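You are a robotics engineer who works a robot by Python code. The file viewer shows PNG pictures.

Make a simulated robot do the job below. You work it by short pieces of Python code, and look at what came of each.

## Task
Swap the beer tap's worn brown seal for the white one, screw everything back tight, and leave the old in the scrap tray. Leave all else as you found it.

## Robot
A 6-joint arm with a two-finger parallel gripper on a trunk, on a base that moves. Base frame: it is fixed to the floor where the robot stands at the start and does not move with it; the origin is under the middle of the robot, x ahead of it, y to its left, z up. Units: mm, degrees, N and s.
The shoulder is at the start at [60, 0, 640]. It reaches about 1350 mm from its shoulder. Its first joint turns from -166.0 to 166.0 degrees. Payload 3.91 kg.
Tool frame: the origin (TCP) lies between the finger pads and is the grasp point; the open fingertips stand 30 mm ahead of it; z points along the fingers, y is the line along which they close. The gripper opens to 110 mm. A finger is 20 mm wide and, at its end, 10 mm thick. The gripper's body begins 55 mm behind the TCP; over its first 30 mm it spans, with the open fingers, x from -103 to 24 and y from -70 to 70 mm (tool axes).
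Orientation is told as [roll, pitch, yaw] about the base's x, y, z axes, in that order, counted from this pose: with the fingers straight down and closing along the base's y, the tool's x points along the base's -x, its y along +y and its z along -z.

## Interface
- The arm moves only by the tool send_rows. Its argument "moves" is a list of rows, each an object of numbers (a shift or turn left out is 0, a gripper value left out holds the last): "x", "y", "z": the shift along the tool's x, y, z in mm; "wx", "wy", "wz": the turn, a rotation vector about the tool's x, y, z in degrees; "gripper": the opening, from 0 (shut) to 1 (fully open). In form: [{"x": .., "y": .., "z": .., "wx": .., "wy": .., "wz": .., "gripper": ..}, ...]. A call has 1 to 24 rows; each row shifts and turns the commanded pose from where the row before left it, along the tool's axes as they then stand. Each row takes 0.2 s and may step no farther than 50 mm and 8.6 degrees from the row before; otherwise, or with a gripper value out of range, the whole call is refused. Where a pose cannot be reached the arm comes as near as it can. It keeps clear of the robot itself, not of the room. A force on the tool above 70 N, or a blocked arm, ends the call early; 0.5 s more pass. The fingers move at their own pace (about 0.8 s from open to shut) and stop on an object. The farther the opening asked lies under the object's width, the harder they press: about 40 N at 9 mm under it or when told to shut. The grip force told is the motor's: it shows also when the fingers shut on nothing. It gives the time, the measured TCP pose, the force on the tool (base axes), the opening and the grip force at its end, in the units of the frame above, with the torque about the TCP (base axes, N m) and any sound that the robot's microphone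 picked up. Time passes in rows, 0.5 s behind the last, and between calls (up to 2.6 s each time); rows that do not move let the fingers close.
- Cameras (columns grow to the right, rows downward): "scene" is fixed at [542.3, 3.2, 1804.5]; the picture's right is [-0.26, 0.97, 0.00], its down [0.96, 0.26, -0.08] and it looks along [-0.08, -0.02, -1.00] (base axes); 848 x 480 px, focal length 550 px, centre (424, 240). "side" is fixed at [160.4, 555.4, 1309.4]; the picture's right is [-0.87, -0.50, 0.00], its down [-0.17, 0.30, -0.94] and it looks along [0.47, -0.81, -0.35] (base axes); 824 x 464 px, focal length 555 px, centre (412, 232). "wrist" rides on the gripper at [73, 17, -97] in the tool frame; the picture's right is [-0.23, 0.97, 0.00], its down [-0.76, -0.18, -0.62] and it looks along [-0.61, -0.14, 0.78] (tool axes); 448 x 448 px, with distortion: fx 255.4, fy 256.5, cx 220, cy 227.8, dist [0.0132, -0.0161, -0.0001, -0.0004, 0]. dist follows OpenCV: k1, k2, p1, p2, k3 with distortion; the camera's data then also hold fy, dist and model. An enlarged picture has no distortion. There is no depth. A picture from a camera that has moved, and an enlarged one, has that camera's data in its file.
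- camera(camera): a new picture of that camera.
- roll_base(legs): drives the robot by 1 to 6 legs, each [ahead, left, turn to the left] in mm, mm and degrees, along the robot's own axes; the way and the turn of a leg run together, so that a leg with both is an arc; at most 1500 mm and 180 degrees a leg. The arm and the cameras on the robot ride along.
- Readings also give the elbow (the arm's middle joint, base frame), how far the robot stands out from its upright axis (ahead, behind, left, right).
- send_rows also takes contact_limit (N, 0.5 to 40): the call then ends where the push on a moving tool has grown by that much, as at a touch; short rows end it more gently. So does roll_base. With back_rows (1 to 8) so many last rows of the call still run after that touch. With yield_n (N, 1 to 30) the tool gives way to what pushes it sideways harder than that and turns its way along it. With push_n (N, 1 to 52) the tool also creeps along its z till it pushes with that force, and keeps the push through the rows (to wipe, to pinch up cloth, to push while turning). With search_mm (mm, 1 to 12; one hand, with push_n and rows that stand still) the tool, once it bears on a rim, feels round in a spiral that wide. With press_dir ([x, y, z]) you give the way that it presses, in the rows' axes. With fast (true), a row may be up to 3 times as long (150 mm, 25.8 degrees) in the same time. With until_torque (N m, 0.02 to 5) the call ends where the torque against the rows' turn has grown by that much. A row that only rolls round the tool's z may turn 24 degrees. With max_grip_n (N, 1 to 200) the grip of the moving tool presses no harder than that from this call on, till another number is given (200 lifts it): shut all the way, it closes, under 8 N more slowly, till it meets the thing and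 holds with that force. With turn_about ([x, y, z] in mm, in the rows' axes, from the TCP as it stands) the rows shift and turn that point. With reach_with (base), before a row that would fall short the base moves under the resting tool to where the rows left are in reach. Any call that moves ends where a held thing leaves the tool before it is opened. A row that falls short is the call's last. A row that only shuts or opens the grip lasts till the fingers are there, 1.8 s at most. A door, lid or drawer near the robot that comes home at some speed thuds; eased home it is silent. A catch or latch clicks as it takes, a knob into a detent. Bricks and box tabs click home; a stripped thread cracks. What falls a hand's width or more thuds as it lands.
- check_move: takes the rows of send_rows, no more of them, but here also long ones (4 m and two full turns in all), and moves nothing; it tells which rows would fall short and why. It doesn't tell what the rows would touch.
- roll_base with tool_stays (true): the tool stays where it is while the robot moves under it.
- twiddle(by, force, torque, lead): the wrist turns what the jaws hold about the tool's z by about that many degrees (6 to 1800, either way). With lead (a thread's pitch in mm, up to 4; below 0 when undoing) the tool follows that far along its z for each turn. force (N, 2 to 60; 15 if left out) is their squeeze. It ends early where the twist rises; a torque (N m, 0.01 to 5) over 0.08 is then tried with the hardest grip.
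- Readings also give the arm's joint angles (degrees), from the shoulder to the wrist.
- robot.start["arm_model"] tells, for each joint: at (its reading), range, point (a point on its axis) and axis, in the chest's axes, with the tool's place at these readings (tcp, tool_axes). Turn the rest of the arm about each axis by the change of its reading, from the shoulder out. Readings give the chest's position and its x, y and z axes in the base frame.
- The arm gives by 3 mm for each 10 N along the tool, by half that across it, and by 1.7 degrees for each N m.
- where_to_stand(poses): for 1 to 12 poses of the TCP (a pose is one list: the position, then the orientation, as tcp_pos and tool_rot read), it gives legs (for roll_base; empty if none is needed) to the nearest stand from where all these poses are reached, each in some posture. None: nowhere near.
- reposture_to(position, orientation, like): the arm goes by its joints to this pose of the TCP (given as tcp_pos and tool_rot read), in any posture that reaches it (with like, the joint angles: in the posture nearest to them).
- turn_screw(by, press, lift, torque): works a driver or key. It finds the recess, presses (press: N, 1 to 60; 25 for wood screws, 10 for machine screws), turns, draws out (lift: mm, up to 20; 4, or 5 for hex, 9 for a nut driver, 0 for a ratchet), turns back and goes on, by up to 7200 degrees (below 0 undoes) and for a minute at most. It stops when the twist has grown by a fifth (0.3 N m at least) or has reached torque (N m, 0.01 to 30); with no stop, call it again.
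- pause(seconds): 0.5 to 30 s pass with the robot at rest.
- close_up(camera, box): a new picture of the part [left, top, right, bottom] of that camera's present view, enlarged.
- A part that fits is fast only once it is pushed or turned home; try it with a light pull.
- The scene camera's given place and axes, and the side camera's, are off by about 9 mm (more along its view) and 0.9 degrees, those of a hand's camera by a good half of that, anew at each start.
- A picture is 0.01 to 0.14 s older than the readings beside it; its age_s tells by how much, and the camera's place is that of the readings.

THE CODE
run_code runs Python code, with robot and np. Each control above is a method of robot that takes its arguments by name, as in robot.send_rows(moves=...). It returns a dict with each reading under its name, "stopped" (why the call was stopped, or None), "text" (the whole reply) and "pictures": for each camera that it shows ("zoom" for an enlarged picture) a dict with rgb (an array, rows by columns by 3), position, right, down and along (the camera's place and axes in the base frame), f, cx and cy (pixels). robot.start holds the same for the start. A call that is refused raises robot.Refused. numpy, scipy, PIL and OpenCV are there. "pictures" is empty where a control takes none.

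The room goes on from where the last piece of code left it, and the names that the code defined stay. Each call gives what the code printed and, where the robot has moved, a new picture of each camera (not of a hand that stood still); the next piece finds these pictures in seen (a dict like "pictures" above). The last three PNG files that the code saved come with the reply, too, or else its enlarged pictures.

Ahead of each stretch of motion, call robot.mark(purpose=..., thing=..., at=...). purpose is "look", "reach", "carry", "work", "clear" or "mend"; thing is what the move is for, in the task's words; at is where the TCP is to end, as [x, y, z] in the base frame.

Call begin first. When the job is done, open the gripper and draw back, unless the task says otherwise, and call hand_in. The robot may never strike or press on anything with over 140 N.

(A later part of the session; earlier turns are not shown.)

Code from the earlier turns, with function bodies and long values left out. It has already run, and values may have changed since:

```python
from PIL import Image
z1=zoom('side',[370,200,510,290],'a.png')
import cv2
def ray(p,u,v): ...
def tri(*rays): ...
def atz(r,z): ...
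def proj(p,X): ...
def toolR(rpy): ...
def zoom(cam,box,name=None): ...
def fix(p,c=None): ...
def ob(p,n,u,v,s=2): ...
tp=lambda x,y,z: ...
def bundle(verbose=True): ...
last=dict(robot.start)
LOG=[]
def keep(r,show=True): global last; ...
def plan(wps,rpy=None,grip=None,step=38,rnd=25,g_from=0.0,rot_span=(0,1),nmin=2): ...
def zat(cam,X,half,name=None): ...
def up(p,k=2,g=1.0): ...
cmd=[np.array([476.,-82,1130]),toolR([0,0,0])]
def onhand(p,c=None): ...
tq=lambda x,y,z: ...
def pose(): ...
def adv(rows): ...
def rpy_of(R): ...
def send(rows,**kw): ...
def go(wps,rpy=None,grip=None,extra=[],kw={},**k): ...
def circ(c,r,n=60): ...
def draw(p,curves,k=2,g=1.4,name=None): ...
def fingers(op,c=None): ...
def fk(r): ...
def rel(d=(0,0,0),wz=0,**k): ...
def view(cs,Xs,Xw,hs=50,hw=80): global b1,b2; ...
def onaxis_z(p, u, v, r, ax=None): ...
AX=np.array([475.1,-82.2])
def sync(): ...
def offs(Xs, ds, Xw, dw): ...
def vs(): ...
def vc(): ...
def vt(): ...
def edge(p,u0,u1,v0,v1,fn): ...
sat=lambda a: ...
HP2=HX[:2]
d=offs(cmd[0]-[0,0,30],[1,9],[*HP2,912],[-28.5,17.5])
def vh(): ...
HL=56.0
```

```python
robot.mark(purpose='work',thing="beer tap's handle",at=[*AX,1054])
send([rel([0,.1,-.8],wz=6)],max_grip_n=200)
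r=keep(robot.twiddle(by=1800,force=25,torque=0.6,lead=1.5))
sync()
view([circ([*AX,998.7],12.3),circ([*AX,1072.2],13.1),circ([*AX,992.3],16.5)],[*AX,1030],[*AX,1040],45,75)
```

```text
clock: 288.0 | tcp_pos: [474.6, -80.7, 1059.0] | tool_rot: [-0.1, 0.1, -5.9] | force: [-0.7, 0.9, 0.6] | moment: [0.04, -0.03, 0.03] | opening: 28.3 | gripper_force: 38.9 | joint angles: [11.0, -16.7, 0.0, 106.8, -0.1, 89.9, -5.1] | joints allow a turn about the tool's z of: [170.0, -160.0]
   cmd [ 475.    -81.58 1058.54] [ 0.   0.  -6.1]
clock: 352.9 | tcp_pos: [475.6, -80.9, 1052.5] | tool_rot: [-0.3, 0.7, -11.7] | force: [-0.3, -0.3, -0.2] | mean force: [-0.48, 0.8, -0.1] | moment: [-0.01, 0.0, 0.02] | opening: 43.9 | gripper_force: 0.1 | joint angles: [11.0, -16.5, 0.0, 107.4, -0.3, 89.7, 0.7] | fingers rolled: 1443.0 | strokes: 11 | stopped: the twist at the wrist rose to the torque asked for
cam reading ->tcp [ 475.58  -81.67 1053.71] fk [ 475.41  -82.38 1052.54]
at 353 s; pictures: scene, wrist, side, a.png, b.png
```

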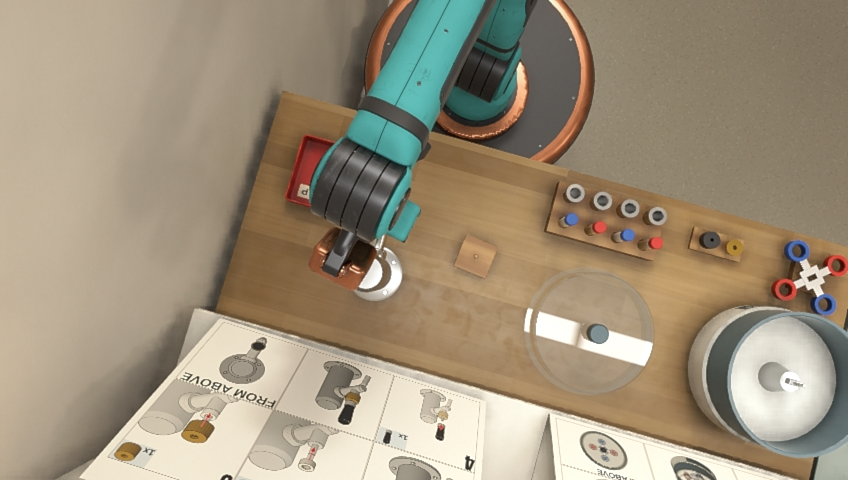

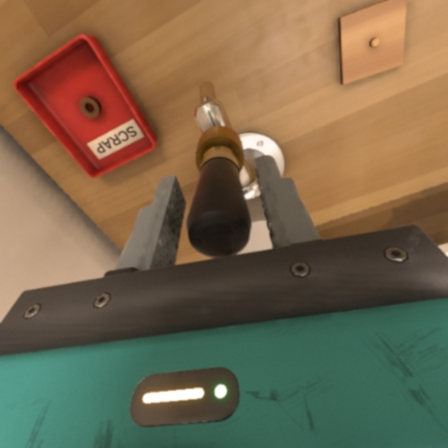

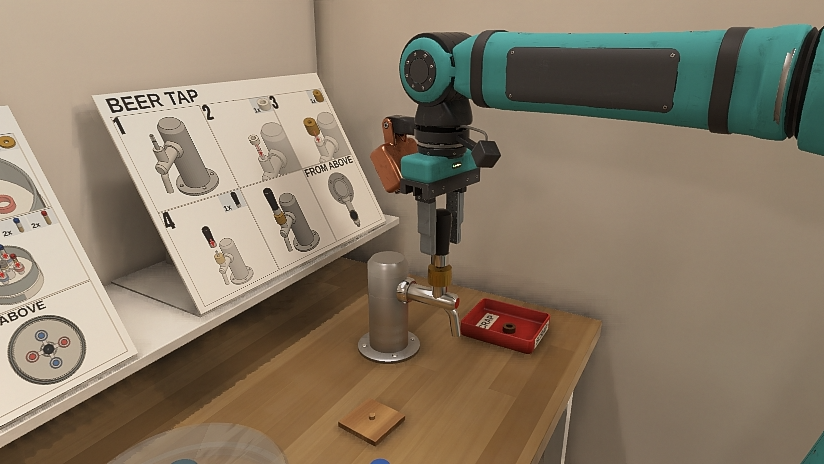

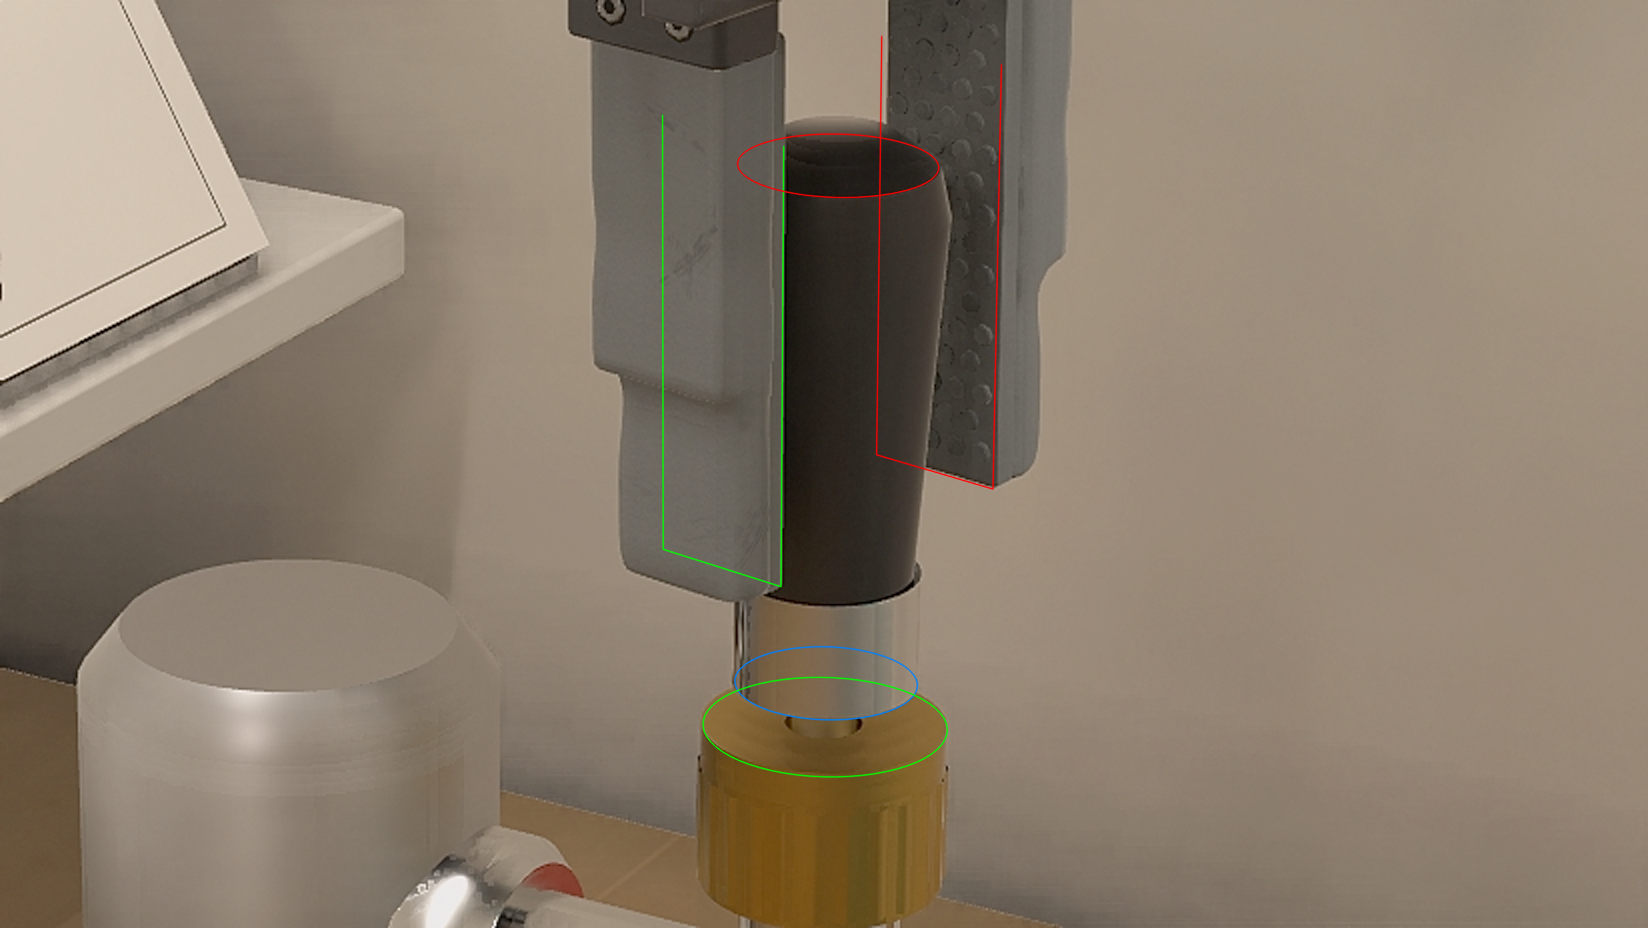

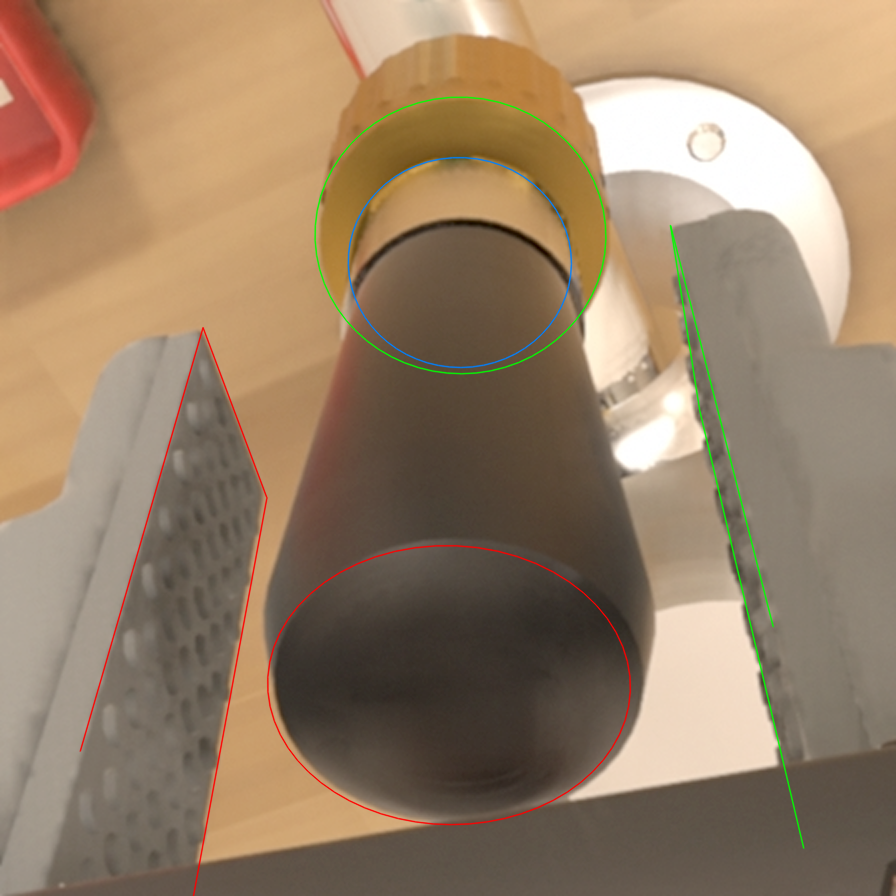

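```python
zz=zoom('side',[370,200,510,290])
lum=lambda a:a.mean(-1)
e0=edge(z1,398,435,280,294,lum);e1=edge(zz,398,435,280,294,lum);print('ferrule top',np.mean(np.clip(e1-e0,-2,2))/3.45,'mm lower')
e0=edge(z1,396,440,38,56,lum);e1=edge(zz,396,440,38,56,lum);print('handle top',np.median(e1-e0)/3.6,'mm lower')
e0=edge(z1,378,446,440,458,sat);e1=edge(zz,378,446,440,458,sat);print('collar',np.mean(np.clip(e1-e0,-1.5,1.5))/3.4,'mm lower')
im=np.hstack([z1['rgb'][260:464,335:490],zz['rgb'][260:464,335:490]])
Image.fromarray(cv2.resize(im,None,fx=4.5,fy=4.5,interpolation=cv2.INTER_CUBIC)).save('a.png')
print([l for r in LOG for l in r['text'].split('\n') if any(w in l for w in ('sound','heard','crack','thud','click'))])
```

```text
ferrule top 0.004167190728774409 mm lower
handle top -0.10634391954941375 mm lower
collar 0.03462375241796155 mm lower
[]
at 353 s; pictures: a.png
```

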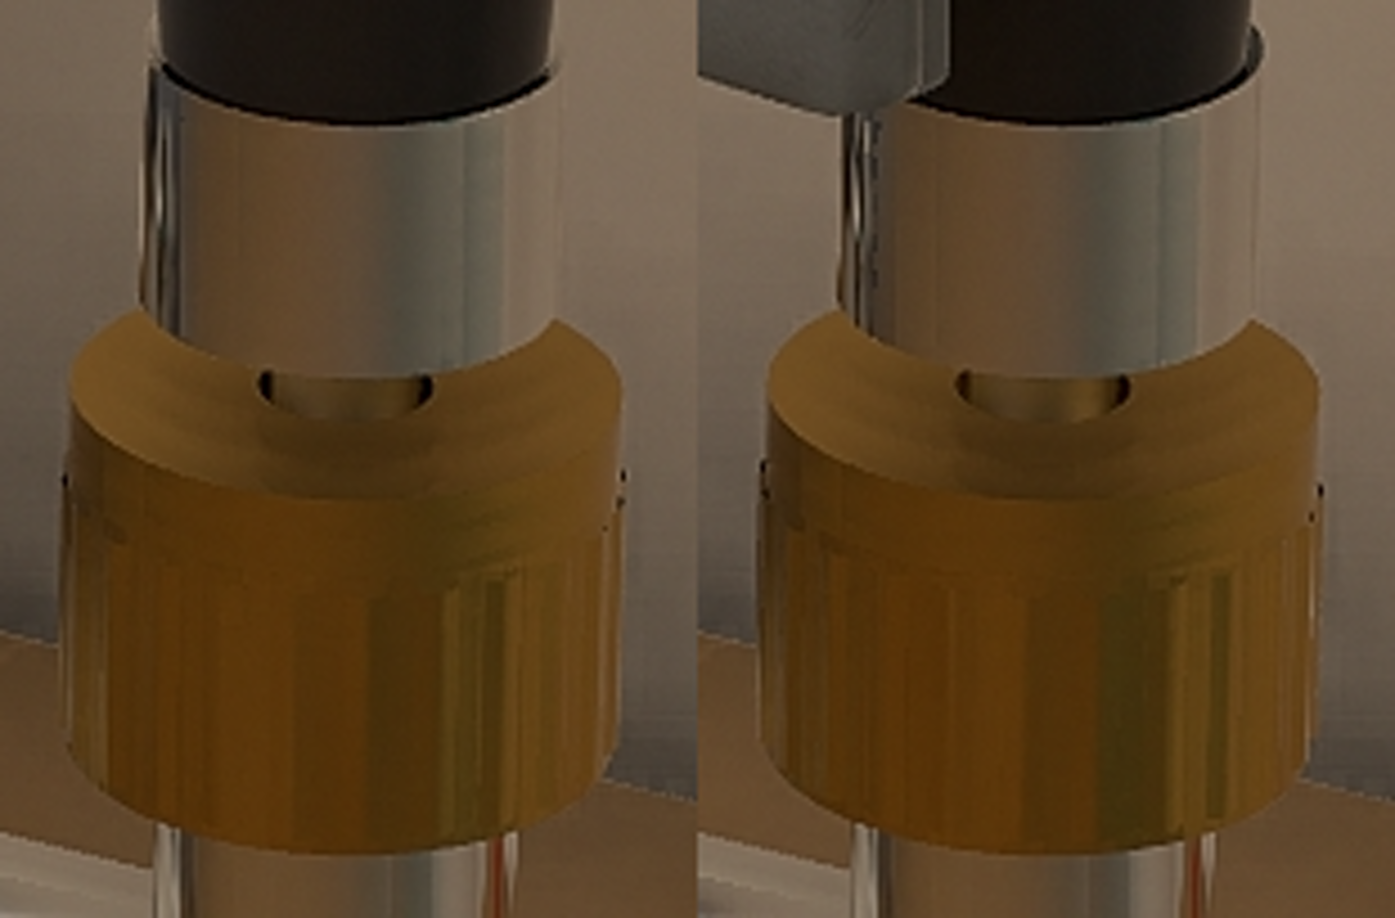

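```python
robot.mark(purpose='clear',thing="beer tap's handle",at=[*AX,1200])
go([[*AX,1200]],None,110,step=34)
zz=zoom('side',[370,200,510,290])
e0=edge(z1,378,450,274,294,lum);e1=edge(zz,378,450,274,294,lum);print('ferrule top',np.mean(np.clip(e1-e0,-2,2))/3.45,'mm lower')
f1=zoom('side',[330,190,570,370],'a.png')
```

```text
clock: 354.6 | tcp_pos: [475.8, -80.0, 1201.6] | tool_rot: [-0.4, 0.8, -11.6] | force: [-0.2, 0.5, 0.3] | moment: [0.0, 0.03, -0.02] | opening: 109.8 | gripper_force: 0.1 | joint angles: [10.8, -13.6, 0.0, 89.3, -0.3, 105.1, 0.8] | joints allow a turn about the tool's z of: [150.0, -150.0]
   cmd [ 475.1  -82.2 1200. ] [ -0.3   0.7 -11.7]
ferrule top -0.00879454250308382 mm lower
at 355 s; pictures: scene, wrist, side, a.png
```

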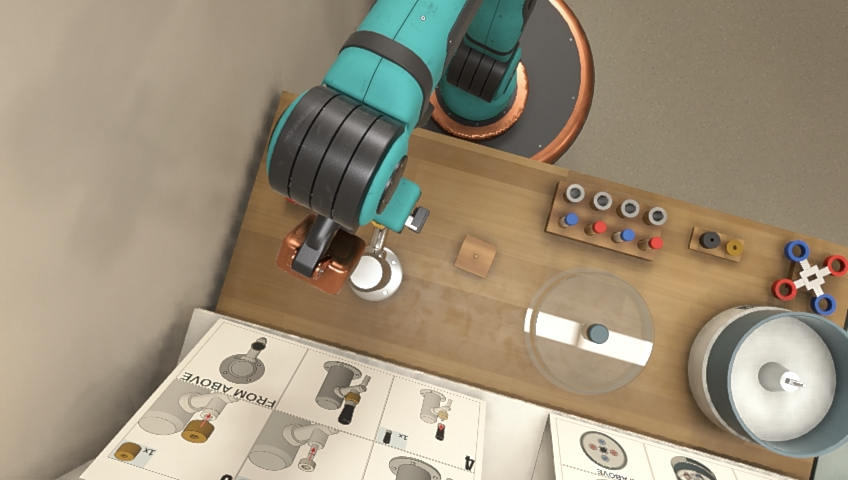

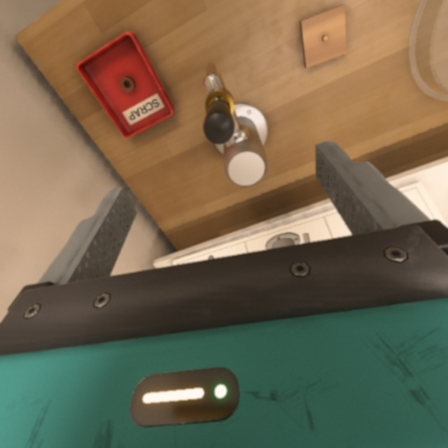

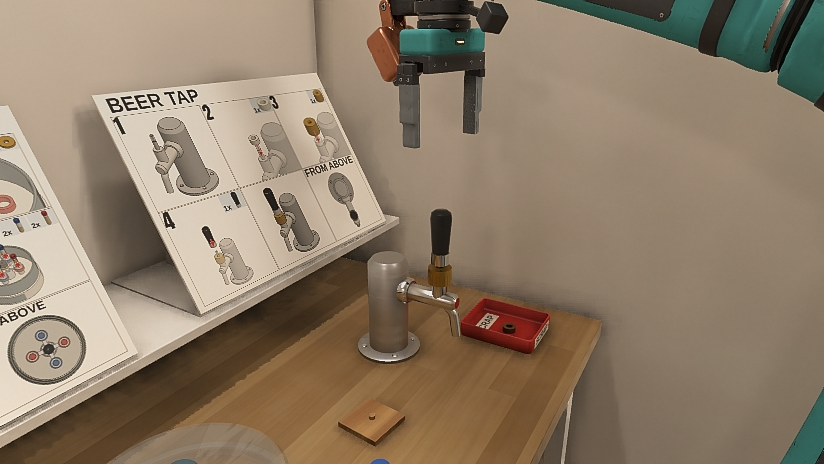

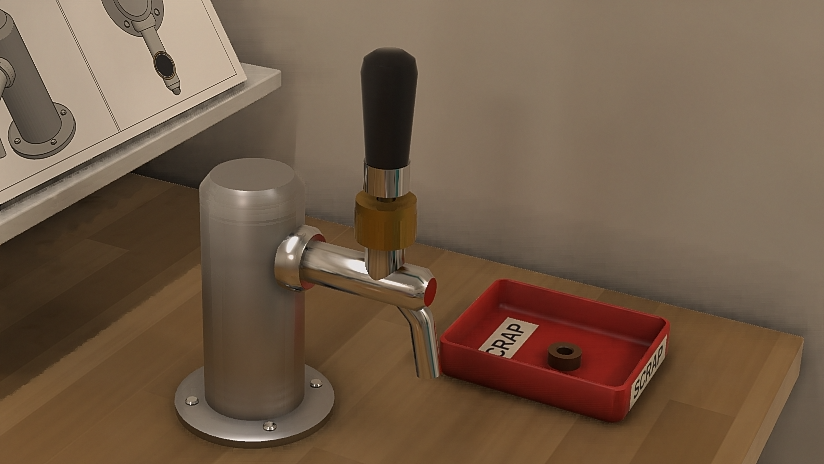

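Request:
hand_in()

```text
Handed in.
```

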